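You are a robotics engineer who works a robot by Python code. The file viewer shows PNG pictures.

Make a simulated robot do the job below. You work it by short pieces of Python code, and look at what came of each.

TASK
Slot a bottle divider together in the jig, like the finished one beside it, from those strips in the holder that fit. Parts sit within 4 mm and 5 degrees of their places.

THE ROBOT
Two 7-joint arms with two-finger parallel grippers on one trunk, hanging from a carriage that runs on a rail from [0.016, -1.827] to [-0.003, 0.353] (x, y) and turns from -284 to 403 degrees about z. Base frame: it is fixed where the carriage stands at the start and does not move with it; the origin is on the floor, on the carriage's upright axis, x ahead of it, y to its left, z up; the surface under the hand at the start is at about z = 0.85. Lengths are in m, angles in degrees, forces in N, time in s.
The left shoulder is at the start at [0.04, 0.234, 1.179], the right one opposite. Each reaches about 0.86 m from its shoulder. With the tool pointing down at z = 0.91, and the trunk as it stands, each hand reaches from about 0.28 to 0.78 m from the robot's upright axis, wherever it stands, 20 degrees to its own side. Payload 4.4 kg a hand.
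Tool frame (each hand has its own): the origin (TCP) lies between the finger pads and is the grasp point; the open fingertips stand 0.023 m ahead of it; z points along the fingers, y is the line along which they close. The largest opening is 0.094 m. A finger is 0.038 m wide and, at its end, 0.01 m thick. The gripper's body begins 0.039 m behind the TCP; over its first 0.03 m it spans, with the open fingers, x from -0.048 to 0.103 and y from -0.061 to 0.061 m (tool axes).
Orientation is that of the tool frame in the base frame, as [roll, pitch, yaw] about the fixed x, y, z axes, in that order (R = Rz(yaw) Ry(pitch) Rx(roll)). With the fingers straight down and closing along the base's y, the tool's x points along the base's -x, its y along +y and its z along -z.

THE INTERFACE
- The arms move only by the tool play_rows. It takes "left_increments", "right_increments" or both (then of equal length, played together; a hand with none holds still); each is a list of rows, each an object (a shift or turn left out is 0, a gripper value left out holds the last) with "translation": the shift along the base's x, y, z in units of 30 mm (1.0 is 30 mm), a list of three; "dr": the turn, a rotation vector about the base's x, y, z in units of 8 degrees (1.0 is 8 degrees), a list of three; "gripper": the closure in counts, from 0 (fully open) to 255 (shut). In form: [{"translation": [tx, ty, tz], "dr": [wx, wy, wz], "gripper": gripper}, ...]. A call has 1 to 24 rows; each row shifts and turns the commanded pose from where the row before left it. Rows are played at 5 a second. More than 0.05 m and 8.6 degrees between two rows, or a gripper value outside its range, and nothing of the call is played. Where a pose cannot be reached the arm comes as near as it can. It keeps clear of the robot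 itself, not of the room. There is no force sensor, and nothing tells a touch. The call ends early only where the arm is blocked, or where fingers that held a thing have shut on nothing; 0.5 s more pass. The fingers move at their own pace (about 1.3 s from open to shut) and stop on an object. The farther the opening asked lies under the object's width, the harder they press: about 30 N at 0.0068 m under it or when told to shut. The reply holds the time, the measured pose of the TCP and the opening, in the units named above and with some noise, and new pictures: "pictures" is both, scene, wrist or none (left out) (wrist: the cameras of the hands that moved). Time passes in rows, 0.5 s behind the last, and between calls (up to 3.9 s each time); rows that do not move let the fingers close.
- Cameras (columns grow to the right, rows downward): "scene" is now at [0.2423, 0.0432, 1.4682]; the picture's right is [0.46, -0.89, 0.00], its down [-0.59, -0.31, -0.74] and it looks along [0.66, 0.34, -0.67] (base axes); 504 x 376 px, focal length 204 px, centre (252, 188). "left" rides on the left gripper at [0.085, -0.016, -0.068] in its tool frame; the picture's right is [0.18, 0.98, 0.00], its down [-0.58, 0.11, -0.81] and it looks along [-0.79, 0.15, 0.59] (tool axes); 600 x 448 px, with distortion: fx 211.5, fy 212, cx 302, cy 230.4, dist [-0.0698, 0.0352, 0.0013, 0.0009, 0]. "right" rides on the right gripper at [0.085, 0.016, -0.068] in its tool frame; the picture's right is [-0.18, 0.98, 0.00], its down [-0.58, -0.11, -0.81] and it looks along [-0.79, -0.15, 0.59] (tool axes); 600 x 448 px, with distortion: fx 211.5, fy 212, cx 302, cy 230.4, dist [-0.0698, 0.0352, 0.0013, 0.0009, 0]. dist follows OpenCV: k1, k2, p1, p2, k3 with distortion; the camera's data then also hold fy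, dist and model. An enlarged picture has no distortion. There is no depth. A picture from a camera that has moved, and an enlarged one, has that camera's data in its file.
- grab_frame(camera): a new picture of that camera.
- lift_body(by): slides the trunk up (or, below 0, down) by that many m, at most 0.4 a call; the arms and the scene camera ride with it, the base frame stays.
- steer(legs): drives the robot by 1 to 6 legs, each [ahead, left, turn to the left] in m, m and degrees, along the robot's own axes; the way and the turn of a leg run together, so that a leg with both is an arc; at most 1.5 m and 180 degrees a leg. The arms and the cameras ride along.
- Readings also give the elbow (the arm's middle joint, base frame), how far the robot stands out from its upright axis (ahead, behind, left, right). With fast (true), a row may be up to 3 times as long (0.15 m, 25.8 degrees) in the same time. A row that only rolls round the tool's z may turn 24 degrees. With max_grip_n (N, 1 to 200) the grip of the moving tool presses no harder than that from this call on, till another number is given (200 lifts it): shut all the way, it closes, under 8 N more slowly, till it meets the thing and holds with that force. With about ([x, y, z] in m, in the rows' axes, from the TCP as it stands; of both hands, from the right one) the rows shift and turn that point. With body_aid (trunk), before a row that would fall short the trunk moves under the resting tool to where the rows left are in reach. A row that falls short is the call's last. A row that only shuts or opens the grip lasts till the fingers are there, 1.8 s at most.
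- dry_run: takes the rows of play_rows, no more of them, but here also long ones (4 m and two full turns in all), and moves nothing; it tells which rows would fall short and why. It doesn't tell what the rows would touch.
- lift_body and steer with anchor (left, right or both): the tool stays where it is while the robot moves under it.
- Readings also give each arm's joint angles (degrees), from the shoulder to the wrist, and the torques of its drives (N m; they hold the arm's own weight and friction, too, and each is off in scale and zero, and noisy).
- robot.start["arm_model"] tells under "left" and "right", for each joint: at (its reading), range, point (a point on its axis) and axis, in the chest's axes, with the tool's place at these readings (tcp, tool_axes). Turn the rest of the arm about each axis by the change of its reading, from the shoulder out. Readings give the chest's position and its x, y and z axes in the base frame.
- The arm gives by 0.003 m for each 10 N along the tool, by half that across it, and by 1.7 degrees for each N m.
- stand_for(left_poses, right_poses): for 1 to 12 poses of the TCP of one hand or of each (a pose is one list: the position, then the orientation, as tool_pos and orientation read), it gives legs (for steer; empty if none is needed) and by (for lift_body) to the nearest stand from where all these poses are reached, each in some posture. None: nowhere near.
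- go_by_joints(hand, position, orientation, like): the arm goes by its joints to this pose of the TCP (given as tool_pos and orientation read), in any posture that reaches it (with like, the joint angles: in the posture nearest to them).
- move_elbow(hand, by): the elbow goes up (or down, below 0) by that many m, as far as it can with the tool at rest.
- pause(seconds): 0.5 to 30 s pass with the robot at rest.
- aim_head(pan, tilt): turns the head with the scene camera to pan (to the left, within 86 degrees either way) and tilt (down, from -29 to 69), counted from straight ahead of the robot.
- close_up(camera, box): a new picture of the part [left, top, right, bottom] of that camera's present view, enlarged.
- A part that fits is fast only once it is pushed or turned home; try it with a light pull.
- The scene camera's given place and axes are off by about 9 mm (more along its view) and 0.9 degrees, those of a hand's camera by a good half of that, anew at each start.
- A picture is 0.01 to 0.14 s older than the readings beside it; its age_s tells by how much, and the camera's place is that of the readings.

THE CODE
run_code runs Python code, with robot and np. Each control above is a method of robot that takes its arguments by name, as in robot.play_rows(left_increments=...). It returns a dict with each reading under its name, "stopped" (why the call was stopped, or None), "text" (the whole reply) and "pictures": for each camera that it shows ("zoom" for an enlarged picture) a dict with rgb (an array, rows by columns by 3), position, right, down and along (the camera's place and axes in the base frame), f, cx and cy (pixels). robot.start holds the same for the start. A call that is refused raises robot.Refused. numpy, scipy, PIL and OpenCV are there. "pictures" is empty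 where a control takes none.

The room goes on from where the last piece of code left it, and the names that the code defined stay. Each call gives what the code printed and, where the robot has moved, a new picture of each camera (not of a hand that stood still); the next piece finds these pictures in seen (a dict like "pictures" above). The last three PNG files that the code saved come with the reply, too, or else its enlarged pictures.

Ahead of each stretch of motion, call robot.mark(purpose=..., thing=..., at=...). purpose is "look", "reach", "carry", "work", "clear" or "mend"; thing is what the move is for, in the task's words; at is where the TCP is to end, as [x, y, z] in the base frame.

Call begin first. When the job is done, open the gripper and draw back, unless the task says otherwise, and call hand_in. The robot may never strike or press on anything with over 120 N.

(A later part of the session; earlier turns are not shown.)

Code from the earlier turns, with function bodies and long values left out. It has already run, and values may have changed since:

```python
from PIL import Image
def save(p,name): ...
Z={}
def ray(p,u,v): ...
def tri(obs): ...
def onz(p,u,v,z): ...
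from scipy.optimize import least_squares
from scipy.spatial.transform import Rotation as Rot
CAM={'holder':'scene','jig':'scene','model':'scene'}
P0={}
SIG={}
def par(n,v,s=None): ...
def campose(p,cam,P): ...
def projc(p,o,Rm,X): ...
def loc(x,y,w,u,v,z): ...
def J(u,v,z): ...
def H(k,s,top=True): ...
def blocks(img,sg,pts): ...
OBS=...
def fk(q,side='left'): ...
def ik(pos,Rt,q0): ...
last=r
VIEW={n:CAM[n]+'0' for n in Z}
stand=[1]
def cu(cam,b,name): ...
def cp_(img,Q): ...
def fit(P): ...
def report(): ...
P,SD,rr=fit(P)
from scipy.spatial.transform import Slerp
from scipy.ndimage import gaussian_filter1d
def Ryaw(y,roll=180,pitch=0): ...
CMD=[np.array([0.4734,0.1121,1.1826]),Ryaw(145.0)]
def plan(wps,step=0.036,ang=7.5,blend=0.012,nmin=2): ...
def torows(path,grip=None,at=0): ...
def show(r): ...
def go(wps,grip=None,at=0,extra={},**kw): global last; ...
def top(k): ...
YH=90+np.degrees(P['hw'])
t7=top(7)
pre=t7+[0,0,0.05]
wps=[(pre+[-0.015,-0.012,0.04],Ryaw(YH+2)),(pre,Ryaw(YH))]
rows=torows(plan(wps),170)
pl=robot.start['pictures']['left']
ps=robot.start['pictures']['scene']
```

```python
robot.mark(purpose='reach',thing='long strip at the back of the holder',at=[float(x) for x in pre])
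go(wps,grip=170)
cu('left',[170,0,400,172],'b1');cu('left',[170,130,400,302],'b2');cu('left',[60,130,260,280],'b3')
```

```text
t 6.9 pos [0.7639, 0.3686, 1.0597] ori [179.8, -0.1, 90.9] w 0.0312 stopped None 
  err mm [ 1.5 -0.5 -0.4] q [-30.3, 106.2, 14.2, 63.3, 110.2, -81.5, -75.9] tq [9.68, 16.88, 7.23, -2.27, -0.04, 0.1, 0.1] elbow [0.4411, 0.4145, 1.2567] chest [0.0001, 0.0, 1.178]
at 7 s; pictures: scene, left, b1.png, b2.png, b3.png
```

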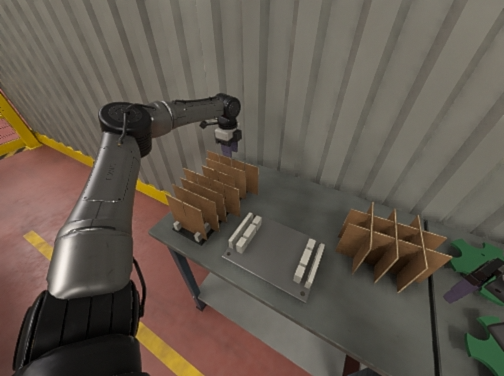

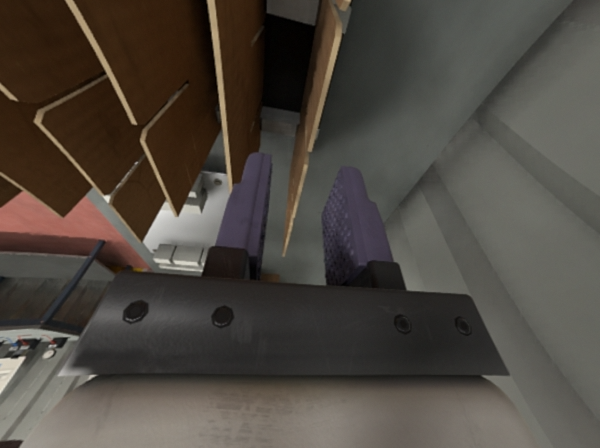

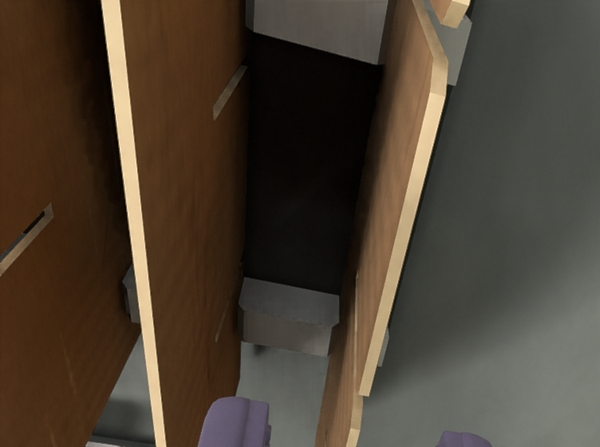

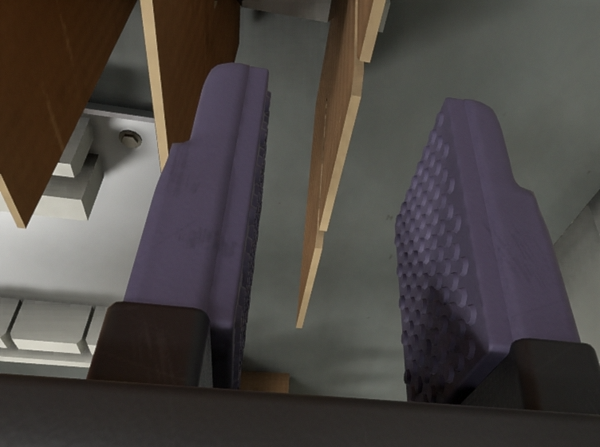

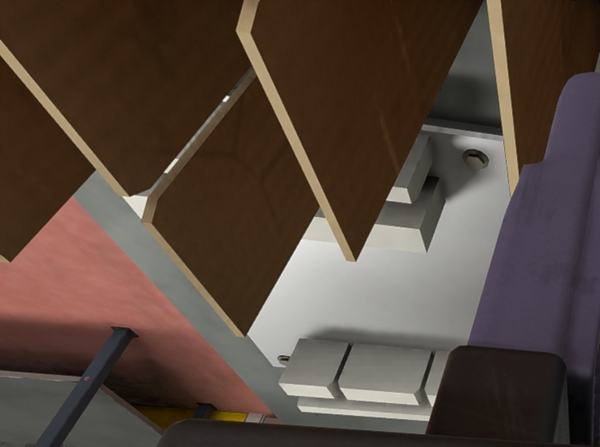

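```python
par('m',0.006,None)
def HT(k,v):
    c=compile(v,'','eval')
    return lambda P: loc(P['hx'],P['hy'],P['hw'],(k-4)*P['hp']+P[f'du{k}'],eval(c,{},P)+P[f'dv{k}'],P['ztop'])
new=[('b2',H(7,-1),(299,327)),('b2',HT(7,'-p+m'),(323,230)),('b2',HT(7,'m'),(366,61)),('b1',HT(7,'m'),(364,395)),('b1',HT(7,'p-m'),(437,95)),('b3',H(5,-1),(351,261)),('b3',H(4,-1),(243,336)),('b3',HT(4,'-p-m'),(146,222)),('b3',HT(5,'-m'),(243,32)),('b3',H(3,-1),(5,261)),
('b3',J('-ue','-vb0','zt'),(279,382)),('b3',J('-ue','-vb1','zt'),(289,395)),('b3',J('-p/2-g','-vb0','zt'),(326,386)),('b3',J('-p/2+g','-vb0','zt'),(341,388)),('b3',J('p/2-g','-vb0','zt'),(413,393)),('b3',J('ue','vb0','zt'),(425,252)),('b3',J('ue','vb1','zt'),(421,229))]
P['m']=0.006
for img,fn,px in new: print(img,px,(projc(Z[img],*cp_(img,P),fn(P))[0]-px).round(1))
OBS+=new
P,SD,rr=fit(P);report();print(top(7))
cu('scene',[190,115,274,178],'b4')
```

```text
b2 (299, 327) [-6.9  1.5]
b2 (323, 230) [-9.5  0.1]
b2 (366, 61) [-16.3   1.6]
b1 (364, 395) [-15.1   1.2]
b1 (437, 95) [-28.5  25.6]
b3 (351, 261) [-7.2  1.2]
b3 (243, 336) [-7.3  1. ]
b3 (146, 222) [-4.2  4.6]
b3 (243, 32) [-7.8 10. ]
b3 (5, 261) [-4.1  2.1]
b3 (279, 382) [-6.5  2.4]
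b3 (289, 395) [-6.5  1.2]
b3 (326, 386) [-5.1  2.4]
b3 (341, 388) [-6.9  1.4]
b3 (413, 393) [-5.2  2.5]
b3 (425, 252) [-6.   4.3]
b3 (421, 229) [-9.6  3.7]
rms 0.7580365748247103 [('s1', (192, 267), array([-0.3,  2.5])), ('s1', (279, 111), array([ 0.2, -2.5]))]
scene_t0 -0.0012 0.0016 | scene_r0 0.0036 0.0021 | scene_t1 0.0021 0.0025 | scene_r1 -0.0006 0.0023 | scene_t2 -0.0146 0.0024 | scene_r2 -0.0027 0.0019 | left_t0 -0.0003 0.001 | left_r0 -0.0059 0.0012 | left_t1 -0.0018 0.0023 | left_r1 -0.0038 0.0018 | left_t2 0.0113 0.002 | left_r2 0.0003 0.0015 | right_t0 0.0006 0.0011 | right_r0 0.0034 0.0018 | right_t1 0.0029 0.0023 | right_r1 -0.0026 0.0022 | right_t2 -0.0028 0.002 | right_r2 -0.0085 0.0019 | jx 0.5661 0.0008 | jy 0.0679 0.0009 | jw 0.0103 0.0022 | ue 0.0699 0.0002 | p 0.0628 0.0002 | g 0.0047 0.0001 | vb0 0.0899 0.0003 | vb1 0.1097 0.0003 | zt 0.9012 0.0029 | zp 0.8624 0.003 | us 0.0699 0.0002 | vs0 0.1254 0.0004 | vsc 0.1292 0.0004 | vs1 0.1396 0.0004 | zs 0.9015 0.003 | hx 0.6221 0.0012 | hy 0.3679 0.0013 | hw 0.0154 0.0026 | hp 0.0478 0.0002 | ztop 1.0107 0.0029 | zbot 0.8621 0.003 | LL 0.248 0.0008 | LC 0.1863 0.0006 | LD 0.1493 0.0005 | du1 0.0041 0.0005 | dv1 0.0007 0.0008 | du2 0.0043 0.0004 | dv2 0.0003 0.0008 | du3 -0.0033 0.0004 | dv3 0.0001 0.0008 | du4 -0.0026 0.0004 | dv4 0.0 0.0008 | du5 -0.0024 0.0005 | dv5 -0.0002 0.0008 | du6 -0.0028 0.0007 | dv6 -0.0005 0.0008 | du7 -0.0017 0.0007 | dv7 -0.0004 0.0008 | m 0.0048 0.0001 | [0.7639 0.3697 1.0107]
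at 7 s; pictures: b4.png
```

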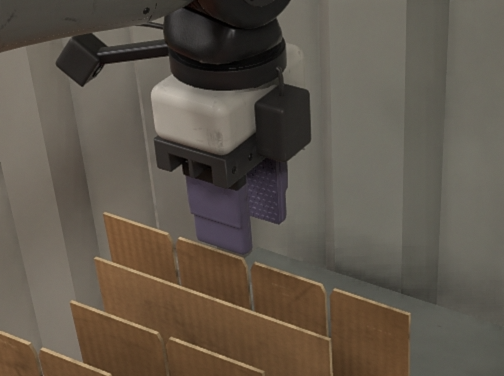

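```python
def toolpose(r): return np.array(r['left_tool_pos']),Rot.from_euler('xyz',r['left_orientation'],degrees=True)
tp,tR=toolpose(last)
for sx in (1,-1):
    for y in (-0.0256,-0.0156,0.0156):
        X=tp+tR.apply([sx*0.019,y,0.023]);print(sx,y,projc(Z['b4'],*cp_('b4',P),X).round(1),projc(Z['b2'],*cp_('b2',P),X).round(1))
def crop(name,box,k,out):
    im=Image.fromarray(Z[name]['rgb']).crop(box);im.resize((im.width*k,im.height*k),Image.BICUBIC).save(out)
crop('b4',(170,160,310,280),6,'c.png')
```

```text
1 -0.0256 [[201.6 239. ]] [[242.6  59.3]]
1 -0.0156 [[210.3 231.7]] [[298.9  68.5]]
1 0.0156 [[236.5 209.9]] [[464.2  95.5]]
-1 -0.0256 [[250.  254.7]] [[238.  202.1]]
-1 -0.0156 [[258.4 247.2]] [[280.9 207.4]]
-1 0.0156 [[283.9 224.6]] [[408.4 223.3]]
at 7 s; pictures: c.png
```

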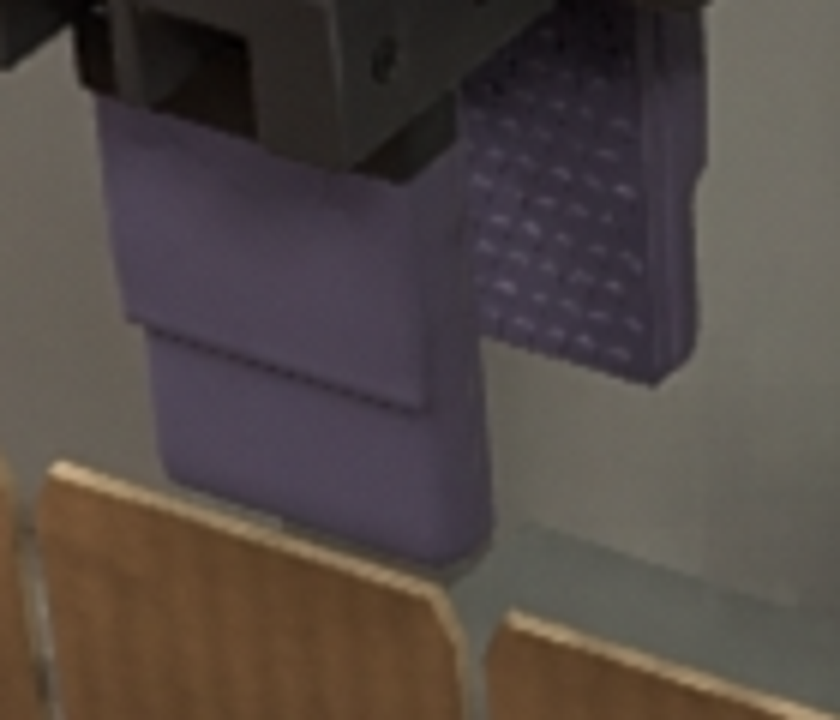

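```python
Z['L0']=robot.start['pictures']['left'];CAM['L0']='left';VIEW['L0']='x'
Z['R0']=robot.start['pictures']['right'];CAM['R0']='right';VIEW['R0']='x'
def cray(img,u,v,Q=None):
    o,Rm=cp_(img,Q or P);p=dict(Z[img]);p.update(position=o,right=Rm[:,0],down=Rm[:,1],along=Rm[:,2]);return ray(p,u,v)
for img,side,pairs in [('L0','left',[((135,312),(462,326)),((222,316),(403,324)),((57,375),(509,375)),((197,144),(402,178))]),('R0','right',[((165,296),(427,280)),((214,294),(359,285)),((133,333),(473,321)),((209,177),(392,148))])]:
    t=np.array(robot.start[side+'_tool_pos']);R_=Rot.from_euler('xyz',robot.start[side+'_orientation'],degrees=True)
    for a,b in pairs:
        o,da=cray(img,*a);_,db=cray(img,*b);o=R_.inv().apply(o-t);da=R_.inv().apply(da);db=R_.inv().apply(db)
        da/=np.hypot(da[0],da[2]);db/=np.hypot(db[0],db[2])
        s=-2*o[1]/(da[1]+db[1])
        print(side,o,da,db,'s',round(s,4),o+s*da,o+s*db)
cu('left',[220,140,400,290],'b5')
cu('scene',[205,120,255,160],'b6')
cu('right',[140,130,500,340],'b7')
```

```text
left [ 0.0782 -0.0134 -0.0602] [-0.9759 -0.5142  0.2184] [-0.9749  1.0134  0.2228] s 0.0538 [ 0.0257 -0.0411 -0.0485] [ 0.0258  0.0411 -0.0483]
left [ 0.0782 -0.0134 -0.0602] [-0.9748 -0.1688  0.2231] [-0.9748  0.6762  0.2229] s 0.0529 [ 0.0266 -0.0224 -0.0484] [ 0.0266  0.0224 -0.0484]
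left [ 0.0782 -0.0134 -0.0602] [-0.9998 -0.666   0.0199] [-0.9997  1.18    0.0237] s 0.0522 [ 0.026  -0.0482 -0.0592] [ 0.026   0.0482 -0.059 ]
left [ 0.0782 -0.0134 -0.0602] [-0.5736 -0.3561  0.8191] [-0.5817  0.6074  0.8134] s 0.1068 [ 0.0169 -0.0515  0.0272] [0.0161 0.0515 0.0266]
right [ 0.0874  0.0169 -0.0723] [-0.9318 -0.916   0.3629] [-0.9315  0.3737  0.3637] s 0.0623 [ 0.0293 -0.0402 -0.0497] [ 0.0293  0.0402 -0.0496]
right [ 0.0874  0.0169 -0.0723] [-0.9325 -0.6267  0.361 ] [-0.9317  0.0834  0.3633] s 0.0622 [ 0.0294 -0.0221 -0.0498] [ 0.0294  0.0221 -0.0497]
right [ 0.0874  0.0169 -0.0723] [-0.9809 -1.0716  0.1944] [-0.9797  0.5088  0.2005] s 0.06 [ 0.0285 -0.0474 -0.0606] [ 0.0286  0.0474 -0.0603]
right [ 0.0874  0.0169 -0.0723] [-0.5741 -0.5814  0.8188] [-0.5711  0.2827  0.8209] s 0.1131 [ 0.0224 -0.0489  0.0204] [0.0228 0.0489 0.0206]
at 7 s; pictures: b5.png, b6.png, b7.png
```

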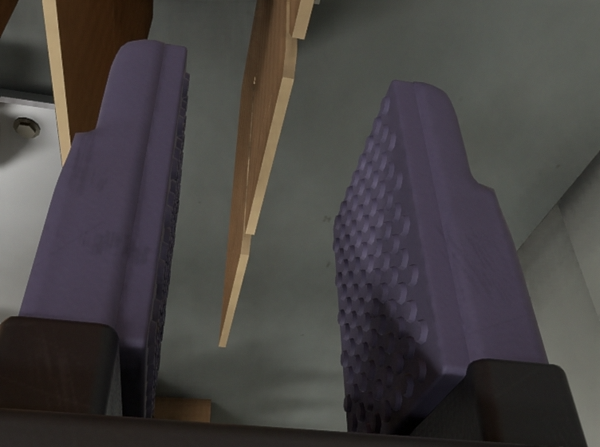

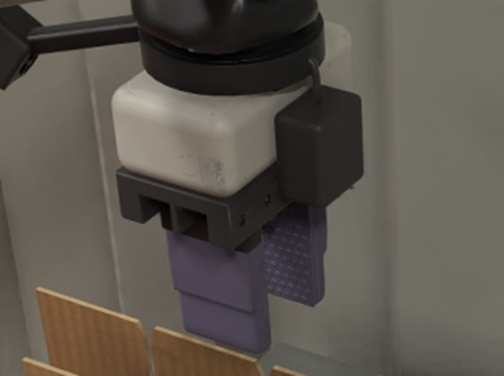

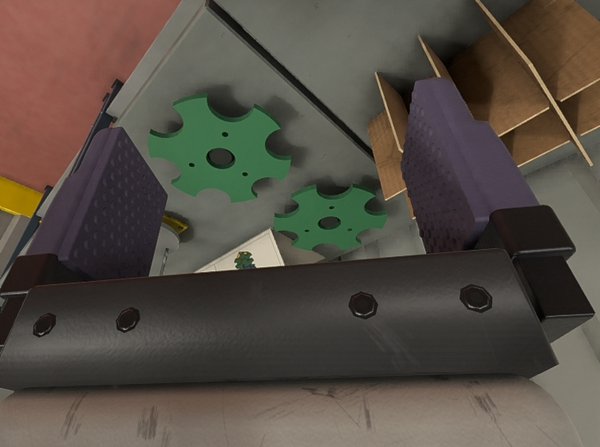

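```python
for n in ['b1','b2','b3','b5']: print(n,Z[n]['position'],Z[n]['right'],Z[n]['along'])
for i in range(4):
    r=robot.grab_frame(camera='left');print(r.get('left_tool_pos'),r.get('left_orientation'),r.get('left_gripper_width'),r['pictures']['left']['position'])
print(r['text'])
print({k:round(v,5) for k,v in P.items() if '_v' in k})
o,da=cray('b5',187,46);_,db=cray('b5',392,81)
print(o,tR.inv().apply(o-tp))
for t_,R_ in [(tp,tR),(CMD[0],CMD[1])]:
    o2=R_.inv().apply(o-t_);a=R_.inv().apply(da);b=R_.inv().apply(db)
    a/=np.hypot(a[0],a[2]);b/=np.hypot(b[0],b[2])
    print(o2,o2+0.102*a,o2+0.102*b)
```

```text
b1 [0.745  0.454  1.1292] [0.9795 0.2014 0.0019] [ 0.1634 -0.7895 -0.5916]
b2 [0.745  0.454  1.1292] [0.9795 0.2014 0.0019] [ 0.1634 -0.7895 -0.5916]
b3 [0.745  0.454  1.1292] [0.9795 0.2014 0.0019] [ 0.1634 -0.7895 -0.5916]
b5 [0.745  0.454  1.1292] [0.9795 0.2014 0.0019] [ 0.1634 -0.7895 -0.5916]
None None None [0.745  0.454  1.1292]
None None None [0.745  0.454  1.1292]
None None None [0.745  0.454  1.1292]
None None None [0.745  0.454  1.1292]
taken
{'scene0_vt0': np.float64(-4e-05), 'scene0_vr0': np.float64(0.00011), 'scene0_vt1': np.float64(-7e-05), 'scene0_vr1': np.float64(5e-05), 'scene0_vt2': np.float64(0.0002), 'scene0_vr2': np.float64(-0.00079), 'right0_vt0': np.float64(0.00018), 'right0_vr0': np.float64(-0.00023), 'right0_vt1': np.float64(-7e-05), 'right0_vr1': np.float64(5e-05), 'right0_vt2': np.float64(0.00015), 'right0_vr2': np.float64(-0.00023), 'scene1_vt0': np.float64(6e-05), 'scene1_vr0': np.float64(0.00016), 'scene1_vt1': np.float64(-2e-05), 'scene1_vr1': np.float64(5e-05), 'scene1_vt2': np.float64(1e-05), 'scene1_vr2': np.float64(0.00065), 'left1_vt0': np.float64(0.00015), 'left1_vr0': np.float64(0.00014), 'left1_vt1': np.float64(0.00072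), 'left1_vr1': np.float64(0.00054), 'left1_vt2': np.float64(6e-05), 'left1_vr2': np.float64(0.00033), 'left0_vt0': np.float64(-0.00014), 'left0_vr0': np.float64(-0.00023), 'left0_vt1': np.float64(0.00027), 'left0_vr1': np.float64(0.00043), 'left0_vt2': np.float64(-4e-05), 'left0_vr2': np.float64(8e-05), 'left2_vt0': np.float64(-0.00134), 'left2_vr0': np.float64(-0.00052), 'left2_vt1': np.float64(-0.00085), 'left2_vr1': np.float64(-0.00113), 'left2_vt2': np.float64(-7e-05), 'left2_vr2': np.float64(-0.00013)}
[0.745  0.4452 1.121 ] [ 0.077  -0.0174 -0.0612]
[ 0.077  -0.0174 -0.0612] [ 0.0185 -0.0209  0.0223] [0.0183 0.0121 0.0222]
[ 0.0763 -0.0161 -0.0609] [ 0.018  -0.0193  0.0228] [0.0177 0.0137 0.0226]
at 7 s; pictures: none, as the robot has not moved
```

```python
def nominal(sg):
    a=np.radians(10.6)*sg; e=np.arcsin(0.5912)
    right=np.array([np.sin(a),np.cos(a),0]);h=np.array([-np.cos(a),np.sin(a),0])
    along=h*np.cos(e)+np.array([0,0,np.sin(e)]);down=np.cross(along,right)
    return np.array([0.0854,-0.016*sg,-0.0683]),np.array([right,down,along]).T
NOM={'left':nominal(1),'right':nominal(-1)};print(NOM['left'])
def toolview(img):
    n='T'+img;p=dict(Z[img]);o,Rm=NOM[CAM[img]];p.update(position=o,right=Rm[:,0],down=Rm[:,1],along=Rm[:,2]);Z[n]=p;CAM[n]=CAM[img];VIEW[n]='tool';return n
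def toolfromcam(img):
    p=Z[img];Rm=np.array([p['right'],p['down'],p['along']]).T;o,Rn=NOM[CAM[img]];R_=Rot.from_matrix(Rm@Rn.T)
    return np.array(p['position'])-R_.apply(o),R_
for n in ['L0','a1','b1','R0']:
    t,R_=toolfromcam(n);print(n,t,R_.as_euler('xyz',degrees=True))
for n in ['L0','R0','b5','b7']: toolview(n)
def T(*e):
    c=[compile(x,'','eval') for x in e];return lambda P: np.array([eval(x,{},P) for x in c])
par('fx',.019,.0007);par('fz',.023,.0007);par('fd',.001,.001)
for n,v in dict(sx=.028,sz=-.049,sy1=.04,sy2=.022,bx=.027,by=.047,bz=-.06).items(): par(n,v,None)
OBS+=[('TL0',T('sx','-sy1','sz'),(135,312)),('TL0',T('sx','sy1','sz'),(462,326)),('TL0',T('sx','-sy2','sz'),(222,316)),('TL0',T('sx','sy2','sz'),(403,324)),('TL0',T('bx','-by','bz'),(57,375)),('TL0',T('bx','by','bz'),(509,375)),
('Tb7',T('sx','-sy1','sz'),(44,324)),('Tb7',T('sx','sy1','sz'),(477,298)),('Tb7',T('sx','-sy2','sz'),(126,320)),('Tb7',T('sx','sy2','sz'),(363,305)),('Tb7',T('bx','by','bz'),(558,368)),('TR0',T('bx','-by','bz'),(133,333)),
('Tb5',T('fx','-.0156-fd','fz'),(187,46)),('Tb5',T('fx','.0156+fd','fz'),(392,81)),('Tb7',T('fx','-.047-fd','fz'),(122,128)),('Tb7',T('fx','.047+fd','fz'),(415,81))]
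def TW(img,*e):
    t,R_=toolfromcam(img);f=T(*e);v=VIEW[img];Rm=R_.as_matrix()
    return lambda P: t+Rm@f(P)+np.array([P.get(f'{v}_vt{i}',0) for i in range(3)])
OBS+=[('b6',TW('b5','-fx','.0156+fd','fz'),(314,306)),('b6',TW('b5','-sx','-sy1','sz'),(242,221)),('b6',TW('b5','-sx','-sy2','sz'),(268,200))][:1]
par('Bx',0.,.001);par('By',0.,.001);par('Bw',0.,np.radians(.15))
def cp_(img,Q):
    o,Rm=campose(Z[img],CAM[img],Q); v=VIEW[img]
    if v!='tool' and f'{v}_vt0' in Q:
        o=o+np.array([Q[f'{v}_vt{i}'] for i in range(3)]); Rm=Rm@Rot.from_rotvec([Q[f'{v}_vr{i}'] for i in range(3)]).as_matrix()
    if v in('scene0','left0','right0') and 'Bx' in Q:
        Rb=Rot.from_euler('z',Q['Bw']).as_matrix();o=Rb@o+[Q['Bx'],Q['By'],0];Rm=Rb@Rm
    return o,Rm
P,SD,rr=fit(P);report();print(top(7));print({k:round(float(v),4) for k,v in P.items() if '_v' in k and abs(v)>4e-4})
```

```text
(array([ 0.0854, -0.016 , -0.0683]), array([[ 0.184 , -0.5811, -0.7928],
       [ 0.9829,  0.1088,  0.1484],
       [ 0.    , -0.8065,  0.5912]]))
L0 [0.3216 0.3652 1.1824] [ 179.983    -0.0805 -179.9684]
a1 [0.4726 0.1127 1.183 ] [-179.9864    0.0048  144.944 ]
b1 [0.7626 0.369  1.0609] [179.8985  -0.0509  91.016 ]
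R0 [0.4932 0.0072 1.2052] [179.9688   0.0428 179.9997]
rms 0.741886522539354 [('s1', (192, 267), array([-0.3,  2.5])), ('s1', (139, 241), array([0.1, 2.5])), ('r3', (311, 337), array([2.6, 0.3]))]
scene_t0 -0.0009 0.0014 | scene_r0 0.0039 0.002 | scene_t1 0.0015 0.0015 | scene_r1 0.0008 0.002 | scene_t2 -0.0135 0.0011 | scene_r2 -0.0011 0.0015 | left_t0 0.0013 0.0002 | left_r0 -0.007 0.0011 | left_t1 -0.0019 0.0007 | left_r1 -0.0045 0.0012 | left_t2 0.0127 0.0007 | left_r2 0.0022 0.0011 | right_t0 0.001 0.0002 | right_r0 0.003 0.0016 | right_t1 0.0024 0.0007 | right_r1 -0.0036 0.0018 | right_t2 0.0003 0.0007 | right_r2 -0.0064 0.0013 | jx 0.5685 0.0005 | jy 0.0677 0.0005 | jw 0.0086 0.0014 | ue 0.0701 0.0001 | p 0.063 0.0001 | g 0.0047 0.0001 | vb0 0.0902 0.0002 | vb1 0.11 0.0002 | zt 0.8991 0.0011 | zp 0.8602 0.0011 | us 0.0701 0.0001 | vs0 0.1258 0.0003 | vsc 0.1296 0.0003 | vs1 0.14 0.0003 | zs 0.8993 0.0011 | hx 0.6252 0.0006 | hy 0.3684 0.0009 | hw 0.0121 0.0019 | hp 0.048 0.0001 | ztop 1.0091 0.0009 | zbot 0.8602 0.0012 | LL 0.249 0.0006 | LC 0.187 0.0004 | LD 0.1498 0.0004 | du1 0.0039 0.0005 | dv1 0.0005 0.0008 | du2 0.0042 0.0004 | dv2 0.0001 0.0008 | du3 -0.0034 0.0004 | dv3 0.0 0.0008 | du4 -0.0027 0.0004 | dv4 0.0001 0.0008 | du5 -0.0027 0.0005 | dv5 -0.0001 0.0008 | du6 -0.003 0.0007 | dv6 -0.0002 0.0008 | du7 -0.0022 0.0007 | dv7 -0.0004 0.0008 | m 0.0049 0.0001 | fx 0.0189 0.0004 | fz 0.023 0.0007 | fd 0.0007 0.0002 | sx 0.0264 0.0006 | sz -0.0478 0.0008 | sy1 0.0396 0.0004 | sy2 0.0218 0.0003 | bx 0.0252 0.0007 | by 0.0473 0.0005 | bz -0.0583 0.0009 | Bx 0.0001 0.0005 | By -0.0008 0.0007 | Bw 0.0007 0.0011 | [0.7669 0.3698 1.0091]
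{'scene0_vr2': -0.0005, 'right0_vt2': 0.0011, 'scene1_vr2': 0.0005, 'left1_vr0': 0.0004, 'left0_vr0': -0.0005, 'left2_vr1': -0.001, 'left2_vt2': -0.0005}
at 7 s; pictures: none, as the robot has not moved
```

```python
YH=90+np.degrees(P['hw']);YJ=90+np.degrees(P['jw'])
def gpos(k): 
    return loc(P['hx'],P['hy'],P['hw'],(k-4)*P['hp']+0.15*P[f'du{k}']+0.0003,P[f'dv{k}'],P['ztop']-0.018)
def grip(c,**kw):
    global last
    last=robot.play_rows(left_increments=[{'gripper':c}],**kw);stand[0]+=1;show(last)
g7=gpos(7);print(g7)
robot.mark(purpose='reach',thing='long strip at the back of the holder',at=[float(x) for x in g7])
go([(g7+[0,0,0.04],Ryaw(YH)),(g7,Ryaw(YH))],step=0.025)
grip(255)
cu('left',[170,0,450,290],'c1');cu('scene',[190,130,274,193],'c2')
```

```text
[0.7691 0.3698 0.9911]
t 8.4 pos [0.7689, 0.3718, 0.9918] ori [-180.0, 0.0, 90.5] w 0.0312 stopped None 
  err mm [-0.2  2.   0.7] q [-44.3, 106.5, 17.3, 61.0, 114.9, -72.2, -78.6] tq [11.03, 14.89, 6.78, -2.86, -0.12, -0.02, 0.06] elbow [0.455, 0.4011, 1.2416] chest [0.0001, 0.0, 1.178]
t 9.3 pos [0.7689, 0.3714, 0.9918] ori [179.9, 0.0, 90.5] w 0.0025 stopped None 
  err mm [-0.2  1.6  0.7] q [-44.1, 106.5, 17.3, 61.2, 114.7, -72.1, -78.4] tq [11.04, 14.51, 7.43, -2.31, 0.07, -0.11, 0.03] elbow [0.455, 0.4011, 1.2416] chest [0.0002, 0.0, 1.178]
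at 9 s; pictures: scene, left, c1.png, c2.png
```

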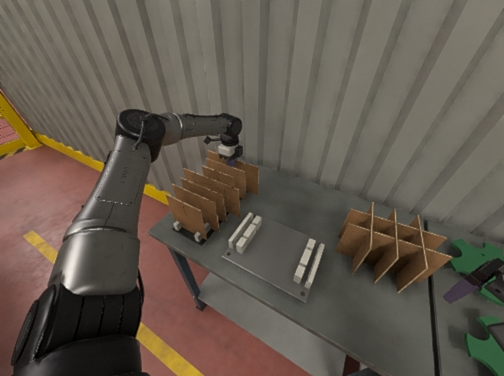

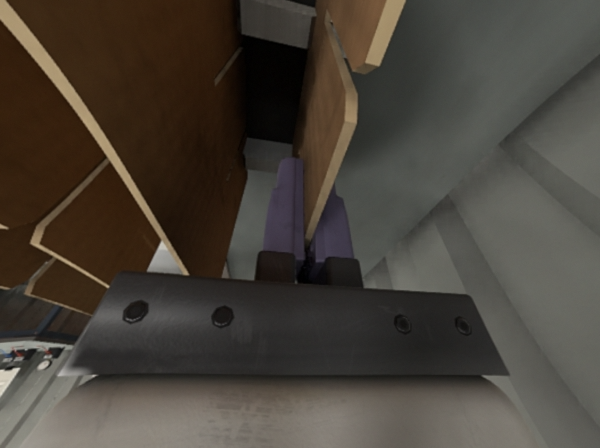

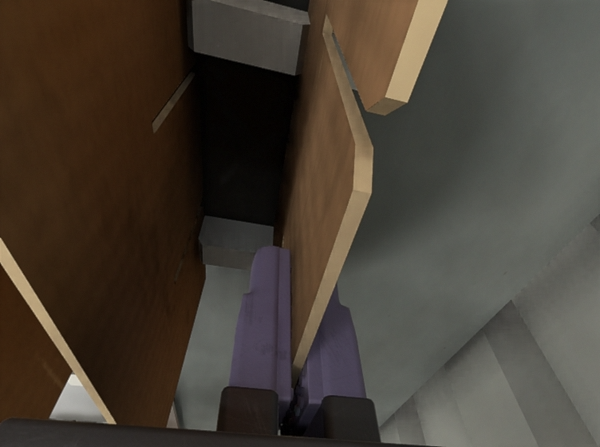

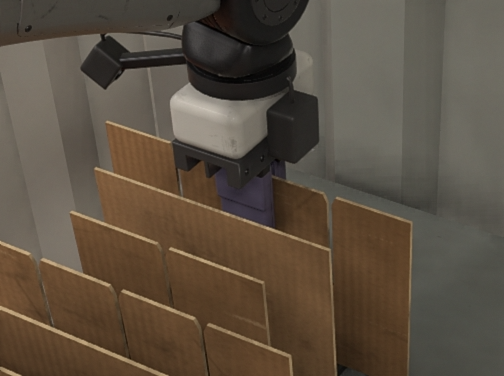

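```python
def onplane(img,u,v,ax,val):
    o,d=cray(img,u,v);return o+d*(val-o[ax])/d[ax]
toolview('c1');print(toolfromcam('c1')[0],toolfromcam('c1')[1].as_euler('xyz',degrees=True))
for px,y in [((355,191),-.0015),((371,193),.0015),((385,97),-.0015),((408,102),.0015)]:
    print(onplane('Tc1',*px,2,-0.0175),onplane('Tc1',*px,1,y))
for px in [(77,89),(86,35),(466,214),(447,143),(160,182),(168,8),(262,218),(252,32),(372,257),(339,57)]: print('model',onplane('a6',*px,2,0.999))
def jp(u,v,z): return loc(P['jx'],P['jy'],P['jw'],u,v,z)
above=jp(P['p']/2,0.001,0.9915+0.05)
wps=[(g7+[0,0,0.07],Ryaw(YH)),([0.771,0.16,1.061],Ryaw(YH)),([0.73,0.085,1.061],Ryaw(YH)),(above+[0.01,0,0.02],Ryaw(YJ)),(above,Ryaw(YJ))]
path=plan(wps);print(len(path));print(np.array([p for p,_ in path]))
print(robot.dry_run(left_increments=torows(path))['text'])
```

```text
[0.7696 0.37   0.9916] [179.8022  -0.0666  90.5673]
[ 0.0576 -0.0006 -0.0175] [ 0.059  -0.0015 -0.0204]
[ 0.0578  0.0015 -0.0175] [ 0.0578  0.0015 -0.0176]
[ 0.0676 -0.001  -0.0175] [ 0.068  -0.0015 -0.0194]
[ 0.0676  0.0016 -0.0175] [ 0.0677  0.0015 -0.0179]
model [ 0.6685 -0.1093  0.999 ]
model [ 0.7311 -0.105   0.999 ]
model [ 0.689  -0.3582  0.999 ]
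model [ 0.7517 -0.3538  0.999 ]
model [ 0.6123 -0.1754  0.999 ]
model [ 0.7992 -0.1607  0.999 ]
model [ 0.6169 -0.2384  0.999 ]
model [ 0.8039 -0.225   0.999 ]
model [ 0.6214 -0.3012  0.999 ]
model [ 0.8083 -0.2875  0.999 ]
16
[[0.7691 0.3698 1.0053]
 [0.7691 0.3697 1.0335]
 [0.7692 0.3602 1.0592]
 [0.7695 0.3267 1.0611]
 [0.7698 0.2914 1.0611]
 [0.7701 0.2561 1.0611]
 [0.7704 0.2208 1.061 ]
 [0.7707 0.1854 1.061 ]
 [0.7656 0.1515 1.061 ]
 [0.7493 0.1203 1.061 ]
 [0.731  0.0914 1.061 ]
 [0.6999 0.081  1.0611]
 [0.6649 0.0763 1.0613]
 [0.63   0.0716 1.0612]
 [0.6073 0.0692 1.0526]
 [0.6    0.069  1.0415]]
every row is in reach
at 9 s; pictures: scene
```

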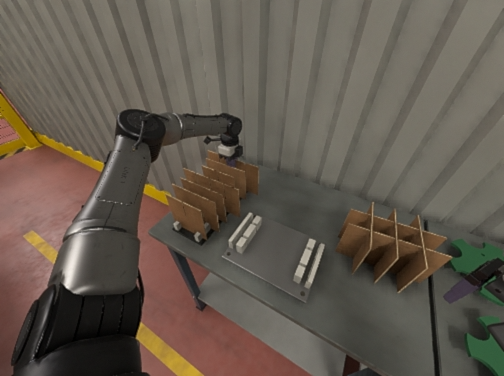

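```python
above=jp(P['p']/2,0.0003,0.9915+0.05)
wps=[(g7+[0,0,0.07],Ryaw(YH)),([0.771,0.16,1.061],Ryaw(YH)),([0.73,0.085,1.061],Ryaw(YH)),(above+[0.01,0,0.02],Ryaw(YJ)),(above,Ryaw(YJ))]
robot.mark(purpose='carry',thing='first long strip to the far slot of the jig',at=[float(x) for x in above-[0,0,0.05]])
go(wps)
cu('left',[170,0,450,210],'d1');cu('scene',[222,195,306,258],'d2');cu('scene',[270,215,354,278],'d3')
print(toolfromcam('d1')[0],toolfromcam('d1')[1].as_euler('xyz',degrees=True),CMD[0])
```

```text
t 12.9 pos [0.5999, 0.0681, 1.042] ori [179.9, 0.1, 90.5] w 0.002 stopped None 
  err mm [-0.1 -0.2  0.5] q [-33.4, 126.3, 17.0, 112.2, 112.3, -60.5, -22.0] tq [12.46, 9.01, 7.29, -2.77, 0.03, 0.06, 0.1] elbow [0.4643, 0.3251, 1.3526] chest [-0.0001, -0.0002, 1.1781]
[0.5991 0.0686 1.0405] [179.8856  -0.0415  90.4886] [0.6    0.0683 1.0415]
at 13 s; pictures: scene, left, d1.png, d2.png, d3.png
```

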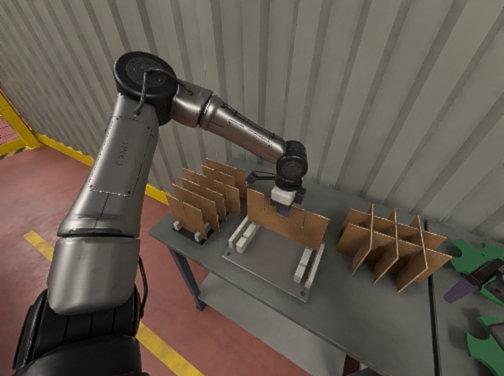

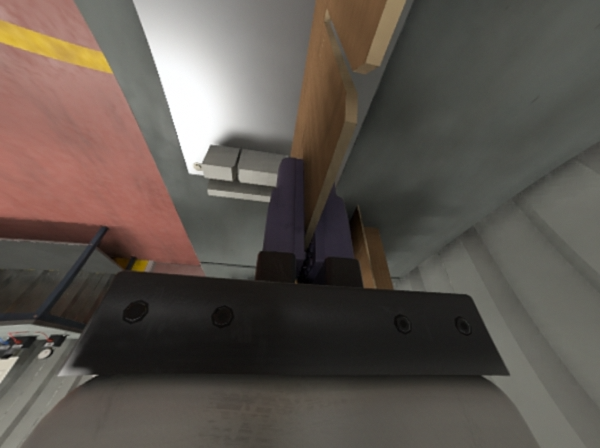

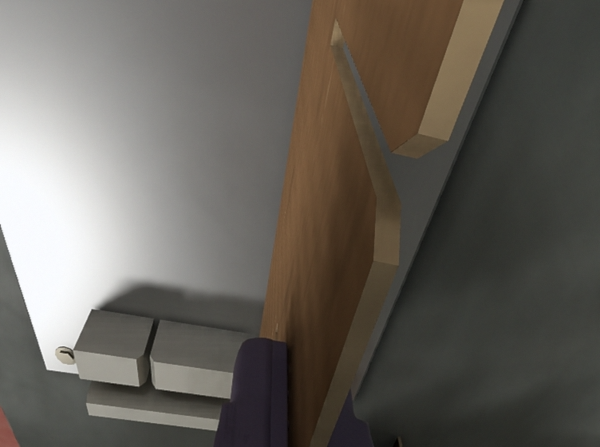

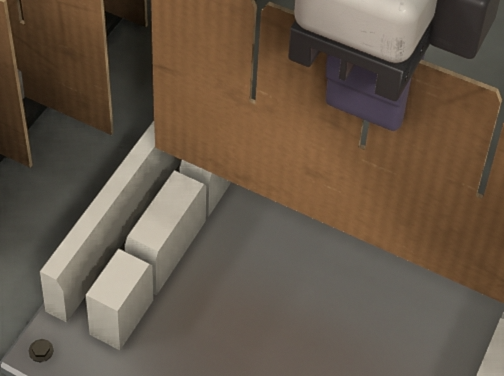

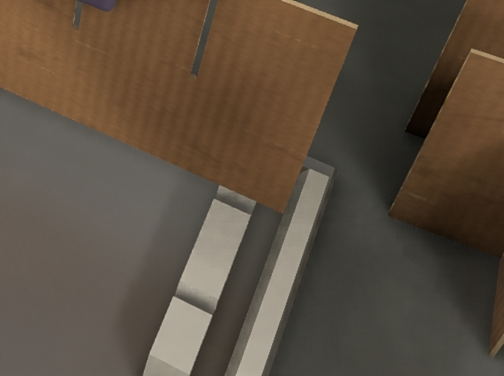

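```python
n0=len(OBS)
blocks('d1','-',{0:((74,349),(80,378)),1:((137,358),(139,386)),2:((154,362),(156,389))})
OBS+=[('d1',J('-ue','-vb0','zp'),(93,309)),('d1',J('-us','-vs1','zs'),(88,415))]
blocks('d2','',{0:((118,310),(87,294)),1:((151,265),(120,250)),2:((158,249),(128,235)),3:((205,184),(176,171))})
blocks('d3','-',{1:((174,296),(212,314)),2:((178,281),(216,298)),3:((214,199),(250,213))})
OBS+=[('d2',J('-us','vs1','zs'),(40,269)),('d3',J('us','-vs1','zs'),(329,177))]
for img,fn,px in OBS[n0:]: print(img,px,(projc(Z[img],*cp_(img,P),fn(P))[0]-px).round(1))
P,SD,rr=fit(P);print({k:round(float(P[k]),4) for k in ['jx','jy','jw','zp','zt','hx','hy','hw','ztop','p']})
for img,px,z in [('d2',(156,147),.910),('d3',(282,212),.910),('d3',(356,28),1.059)]:
    print(onplane(img,*px,2,z),onplane(img,*px,0,0.5985+(0.001 if img=='d3' else -0.001)))
print(jp(P['p']/2-.0015,.1245,0),jp(P['p']/2-.0015,-.1245,0))
toolview('d1')
for px in [(312,5),(262,325)]: print(onplane('Td1',*px,2,0.1315),onplane('d1',*px,2,0.910))
```

```text
d1 (74, 349) [-2.   2.6]
d1 (80, 378) [-0.9  1.5]
d1 (137, 358) [-1.3  2.6]
d1 (139, 386) [-0.3  1.5]
d1 (154, 362) [-1.1  1.1]
d1 (156, 389) [-1.1  0.7]
d1 (93, 309) [-2.6  2.2]
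d1 (88, 415) [0.2 1.2]
d2 (118, 310) [-0.6  0.6]
d2 (87, 294) [-0.8  0.8]
d2 (151, 265) [-1.6 -1.4]
d2 (120, 250) [-1.1 -1.3]
d2 (158, 249) [-0.1  2. ]
d2 (128, 235) [-0.4  1.5]
d2 (205, 184) [-1.3 -0.2]
d2 (176, 171) [-1.6 -0.4]
d3 (174, 296) [-0.  -0.6]
d3 (212, 314) [ 0.3 -0. ]
d3 (178, 281) [ 2.4 -1. ]
d3 (216, 298) [2.3 0.2]
d3 (214, 199) [ 0.2 -1. ]
d3 (250, 213) [0.5 1.4]
d2 (40, 269) [0.2 2.1]
d3 (329, 177) [-0.2 -0.9]
{'jx': 0.5689, 'jy': 0.0678, 'jw': 0.0086, 'zp': 0.86, 'zt': 0.899, 'hx': 0.6255, 'hy': 0.3684, 'hw': 0.0126, 'ztop': 1.009, 'p': 0.063}
[0.5968 0.1919 0.91  ] [0.5975 0.1924 0.909 ]
[ 0.5987 -0.0558  0.91  ] [ 0.5995 -0.0558  0.9088]
[ 0.5989 -0.0562  1.059 ] [ 0.5995 -0.0563  1.0583]
[0.5978 0.1925 0.    ] [ 0.5999 -0.0564  0.    ]
[ 0.058  -0.0013  0.1315] [0.5972 0.1263 0.91  ]
[-0.0498 -0.001   0.1315] [0.5984 0.019  0.91  ]
at 13 s; pictures: none, as the robot has not moved
```

```python
home=jp(P['p']/2+0.0003,0.0003,0.9895)
robot.mark(purpose='carry',thing='first long strip into the far slot of the jig',at=[float(x) for x in home])
go([(home+[0,0,0.043],Ryaw(YJ)),(home,Ryaw(YJ))],step=0.010,blend=0.002)
cu('scene',[222,200,306,263],'e2');cu('scene',[270,220,354,283],'e3');cu('left',[170,0,450,210],'e1')
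print(toolfromcam('e1')[0],toolfromcam('e1')[1].as_euler('xyz',degrees=True),CMD[0])
def pj(img,X): return projc(Z[img],*cp_(img,P),X)[0].round(1)
print(pj('e2',jp(P['p']/2,.1245,P['ztop'])),pj('e3',jp(P['p']/2,-.1245,P['ztop'])),pj('e3',jp(P['p']/2-.0015,-.1245,P['zp'])))
```

```text
t 14.5 pos [0.6024, 0.0693, 0.9918] ori [-180.0, 0.1, 90.5] w 0.002 stopped None 
  err mm [1.8 0.9 2.3] q [-40.4, 126.5, 16.7, 112.0, 108.2, -54.4, -20.0] tq [11.48, 9.29, 6.29, -2.24, -0.05, -0.23, 0.08] elbow [0.4782, 0.3129, 1.3313] chest [0.0003, 0.0001, 1.1782]
[0.6002 0.0695 0.9907] [179.9517  -0.1228  90.5132] [0.6006 0.0684 0.9895]
[155.3  -2.7] [330.8  64.6] [264.5 231.4]
at 15 s; pictures: scene, left, e2.png, e3.png, e1.png
```

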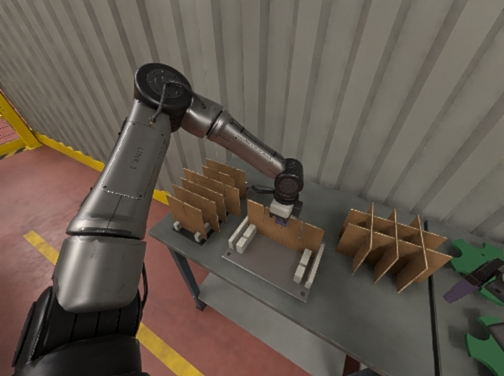

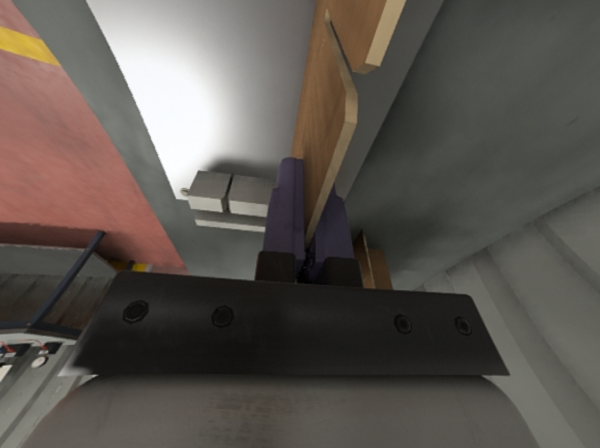

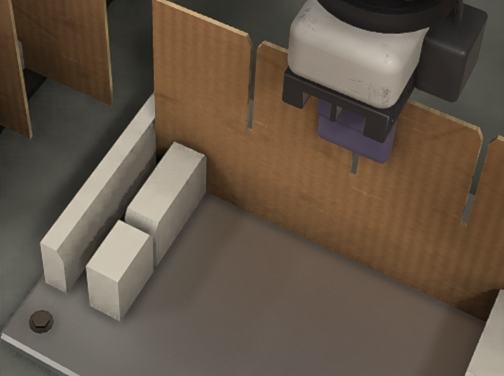

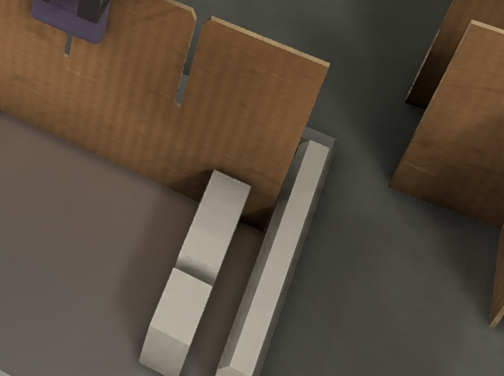

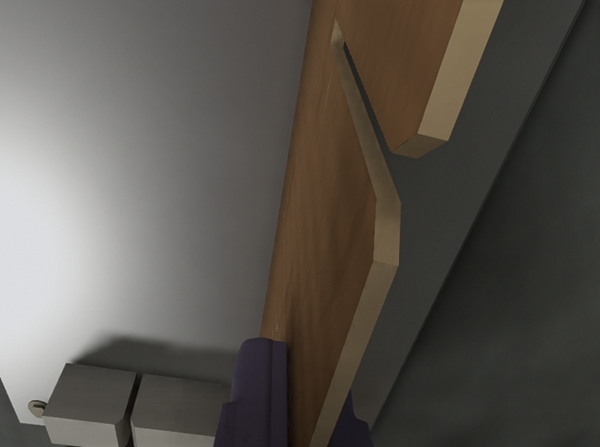

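```python
robot.mark(purpose='clear',thing='first long strip',at=[float(x) for x in home])
grip(178)
g4=gpos(4);print(g4)
robot.mark(purpose='reach',thing='second long strip in the holder',at=[float(x) for x in g4])
go([(home+[0,0,0.07],Ryaw(YJ)),(g4+[0,0,0.07],Ryaw(YH)),(g4,Ryaw(YH))])
cu('left',[170,0,450,290],'f0')
assert last['stopped'] is None and np.linalg.norm(np.array(last['left_tool_pos'])-g4)<0.004
grip(255)
cu('left',[170,0,450,210],'f1')
print(toolfromcam('f1')[0],toolfromcam('f1')[1].as_euler('xyz',degrees=True),CMD[0])
```

```text
t 15.5 pos [0.6011, 0.0691, 0.9886] ori [-179.9, 0.0, 90.5] w 0.0278 stopped None 
  err mm [ 0.5  0.7 -0.9] q [-40.7, 126.5, 16.7, 111.9, 108.1, -54.3, -20.0] tq [13.56, 9.32, 7.33, -1.92, 0.01, 0.04, 0.1] elbow [0.4782, 0.3117, 1.3326] chest [0.0001, 0.0, 1.178]
[0.6253 0.3686 0.991 ]
t 18.7 pos [0.6257, 0.3691, 0.9916] ori [-179.9, 0.1, 90.5] w 0.0278 stopped None 
  err mm [0.4 0.5 0.6] q [22.8, 111.8, -50.1, 99.8, 107.6, -62.6, -62.4] tq [4.32, 18.11, 7.9, -1.76, -0.04, 0.13, 0.04] elbow [0.3495, 0.4779, 1.2987] chest [-0.0003, -0.0002, 1.1794]
t 19.9 pos [0.6252, 0.3683, 0.9921] ori [179.7, 0.1, 90.5] w 0.002 stopped None 
  err mm [-0.1 -0.3  1.1] q [22.8, 111.8, -50.2, 99.9, 107.4, -62.4, -62.2] tq [4.36, 18.21, 7.16, -1.49, 0.15, -0.26, 0.1] elbow [0.3495, 0.4779, 1.2987] chest [-0.0001, -0.0002, 1.1794]
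[0.6248 0.3689 0.9918] [179.7771  -0.0653  90.5253] [0.6253 0.3686 0.991 ]
at 20 s; pictures: scene, left, f0.png, f1.png
```

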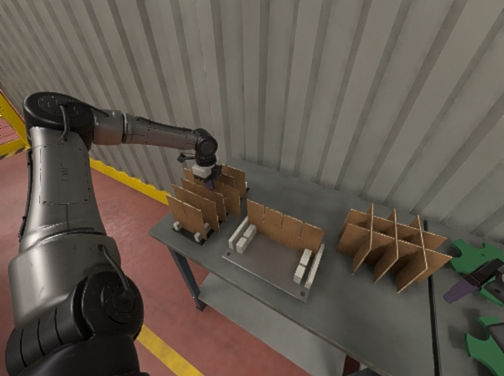

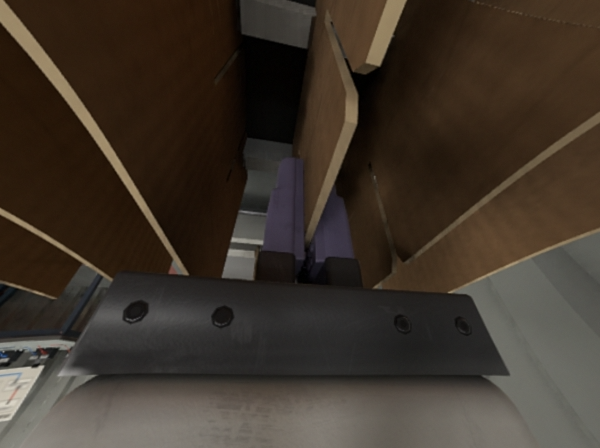

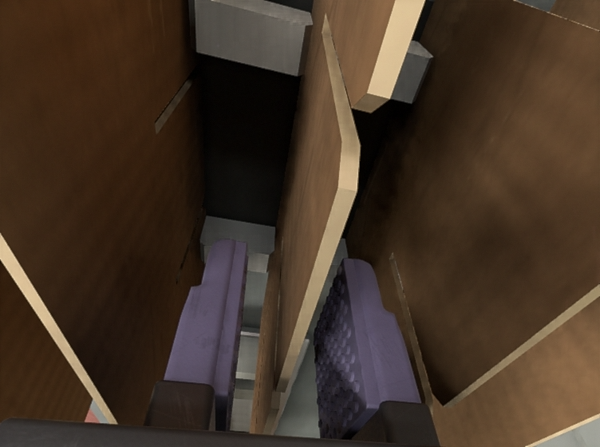

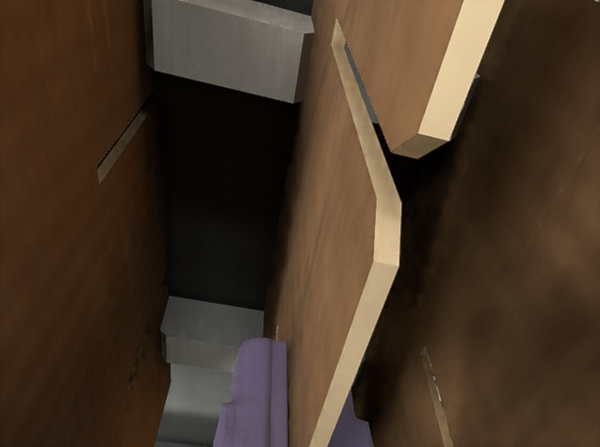

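```python
home=jp(-P['p']/2,0.0002,0.9895);above=home+[0,0,0.052]
robot.mark(purpose='carry',thing='second long strip to the near slot of the jig',at=[float(x) for x in home])
wps=[(g4+[0,0,0.08],Ryaw(YH)),([0.626,0.29,1.168],Ryaw(YH)),([home[0]-.0003,0.105,1.168],Ryaw(YJ)),(above+[0,0,0.04],Ryaw(YJ)),(above,Ryaw(YJ))]
path=plan(wps);print(np.array([p for p,_ in path]))
t=robot.dry_run(left_increments=torows(path))['text'];print(t);assert 'every row' in t
go(wps)
def chk(pre):
    cu('left',[170,0,450,210],pre+'1');cu('scene',[215,205,299,268],pre+'2');cu('scene',[262,228,346,291],pre+'3')
    print(toolfromcam(pre+'1')[0],toolfromcam(pre+'1')[1].as_euler('xyz',degrees=True),CMD[0])
chk('g')
print(pj('g2',jp(-P['p']/2-.0015,.1245,.909)),pj('g3',jp(-P['p']/2-.0015,-.1245,.909)),pj('g3',jp(-P['p']/2-.0015,-.1245,1.058)))
```

```text
[[0.6253 0.3686 1.0052]
 [0.6253 0.3686 1.0335]
 [0.6254 0.3662 1.068 ]
 [0.6255 0.3477 1.0968]
 [0.6257 0.3255 1.1242]
 [0.6258 0.3032 1.1515]
 [0.6195 0.2769 1.1675]
 [0.6045 0.2452 1.168 ]
 [0.5892 0.2134 1.168 ]
 [0.5739 0.1815 1.168 ]
 [0.5586 0.1497 1.168 ]
 [0.5436 0.1182 1.1674]
 [0.5372 0.0967 1.1484]
 [0.5373 0.0827 1.1162]
 [0.5374 0.0701 1.0834]
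 [0.5374 0.0678 1.0556]
 [0.5374 0.0677 1.0415]]
every row is in reach
t 23.6 pos [0.538, 0.0683, 1.0421] ori [-179.8, 0.1, 90.4] w 0.0019 stopped None 
  err mm [0.6 0.6 0.6] q [-25.6, 132.8, 7.6, 124.5, 113.7, -51.1, -15.5] tq [11.86, 9.57, 6.75, -2.57, 0.09, 0.0, 0.07] elbow [0.4379, 0.3109, 1.3997] chest [-0.0003, -0.0002, 1.1792]
[0.5358 0.0677 1.0412] [-179.9219    0.0382   90.5597] [0.5374 0.0677 1.0415]
[141.3 164.2] [294.6 235.9] [366.2  57.6]
at 24 s; pictures: scene, left, g1.png, g2.png, g3.png
```

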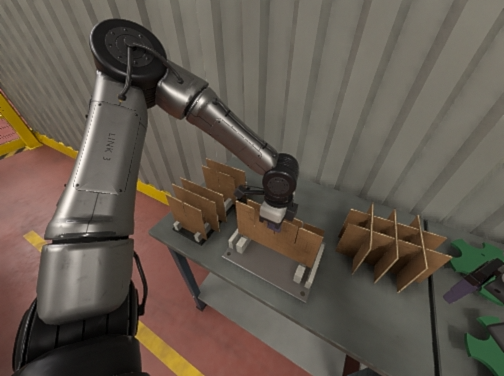

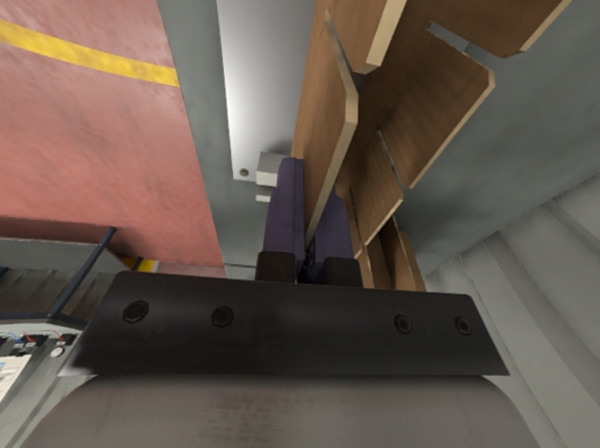

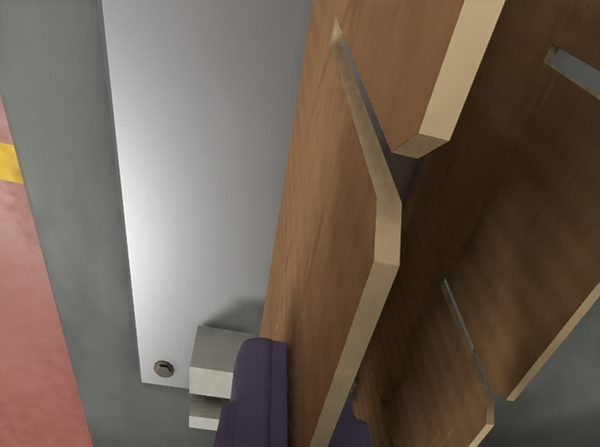

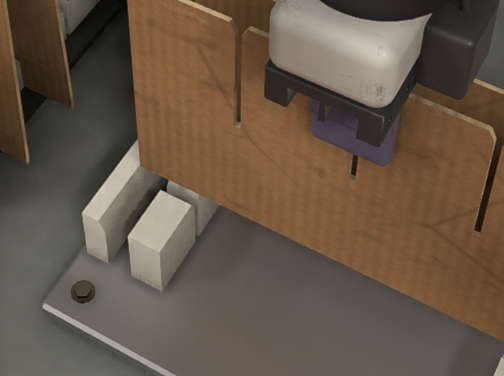

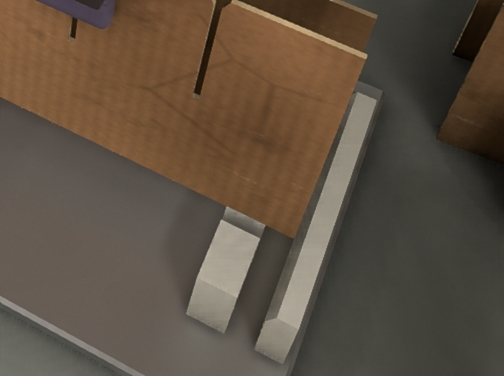

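```python
home=jp(-P['p']/2+0.0003,0.0002,0.9895)
robot.mark(purpose='carry',thing='second long strip into the near slot of the jig',at=[float(x) for x in home])
go([(home+[0,0,0.043],Ryaw(YJ)),(home,Ryaw(YJ))],step=0.010,blend=0.002)
chk('i')
print(pj('i2',jp(-P['p']/2-.0015,.1245,P['ztop'])),pj('i3',jp(-P['p']/2-.0015,-.1245,P['ztop'])),pj('i3',jp(-P['p']/2-.0015,-.1245,P['zp'])))
```

```text
t 25.3 pos [0.5373, 0.0669, 0.9919] ori [-179.8, 0.1, 90.4] w 0.0019 stopped None 
  err mm [-0.4 -0.8  2.4] q [-33.9, 131.1, 9.2, 124.3, 105.7, -47.2, -10.3] tq [10.76, 9.36, 6.08, -1.71, 0.09, -0.14, 0.12] elbow [0.4621, 0.3011, 1.3678] chest [0.0002, -0.0001, 1.1774]
[0.5373 0.0683 0.9919] [-179.8929    0.0191   90.4902] [0.5377 0.0677 0.9895]
[132.9  45.2] [340.4 123.2] [276.6 282. ]
at 25 s; pictures: scene, left, i1.png, i2.png, i3.png
```

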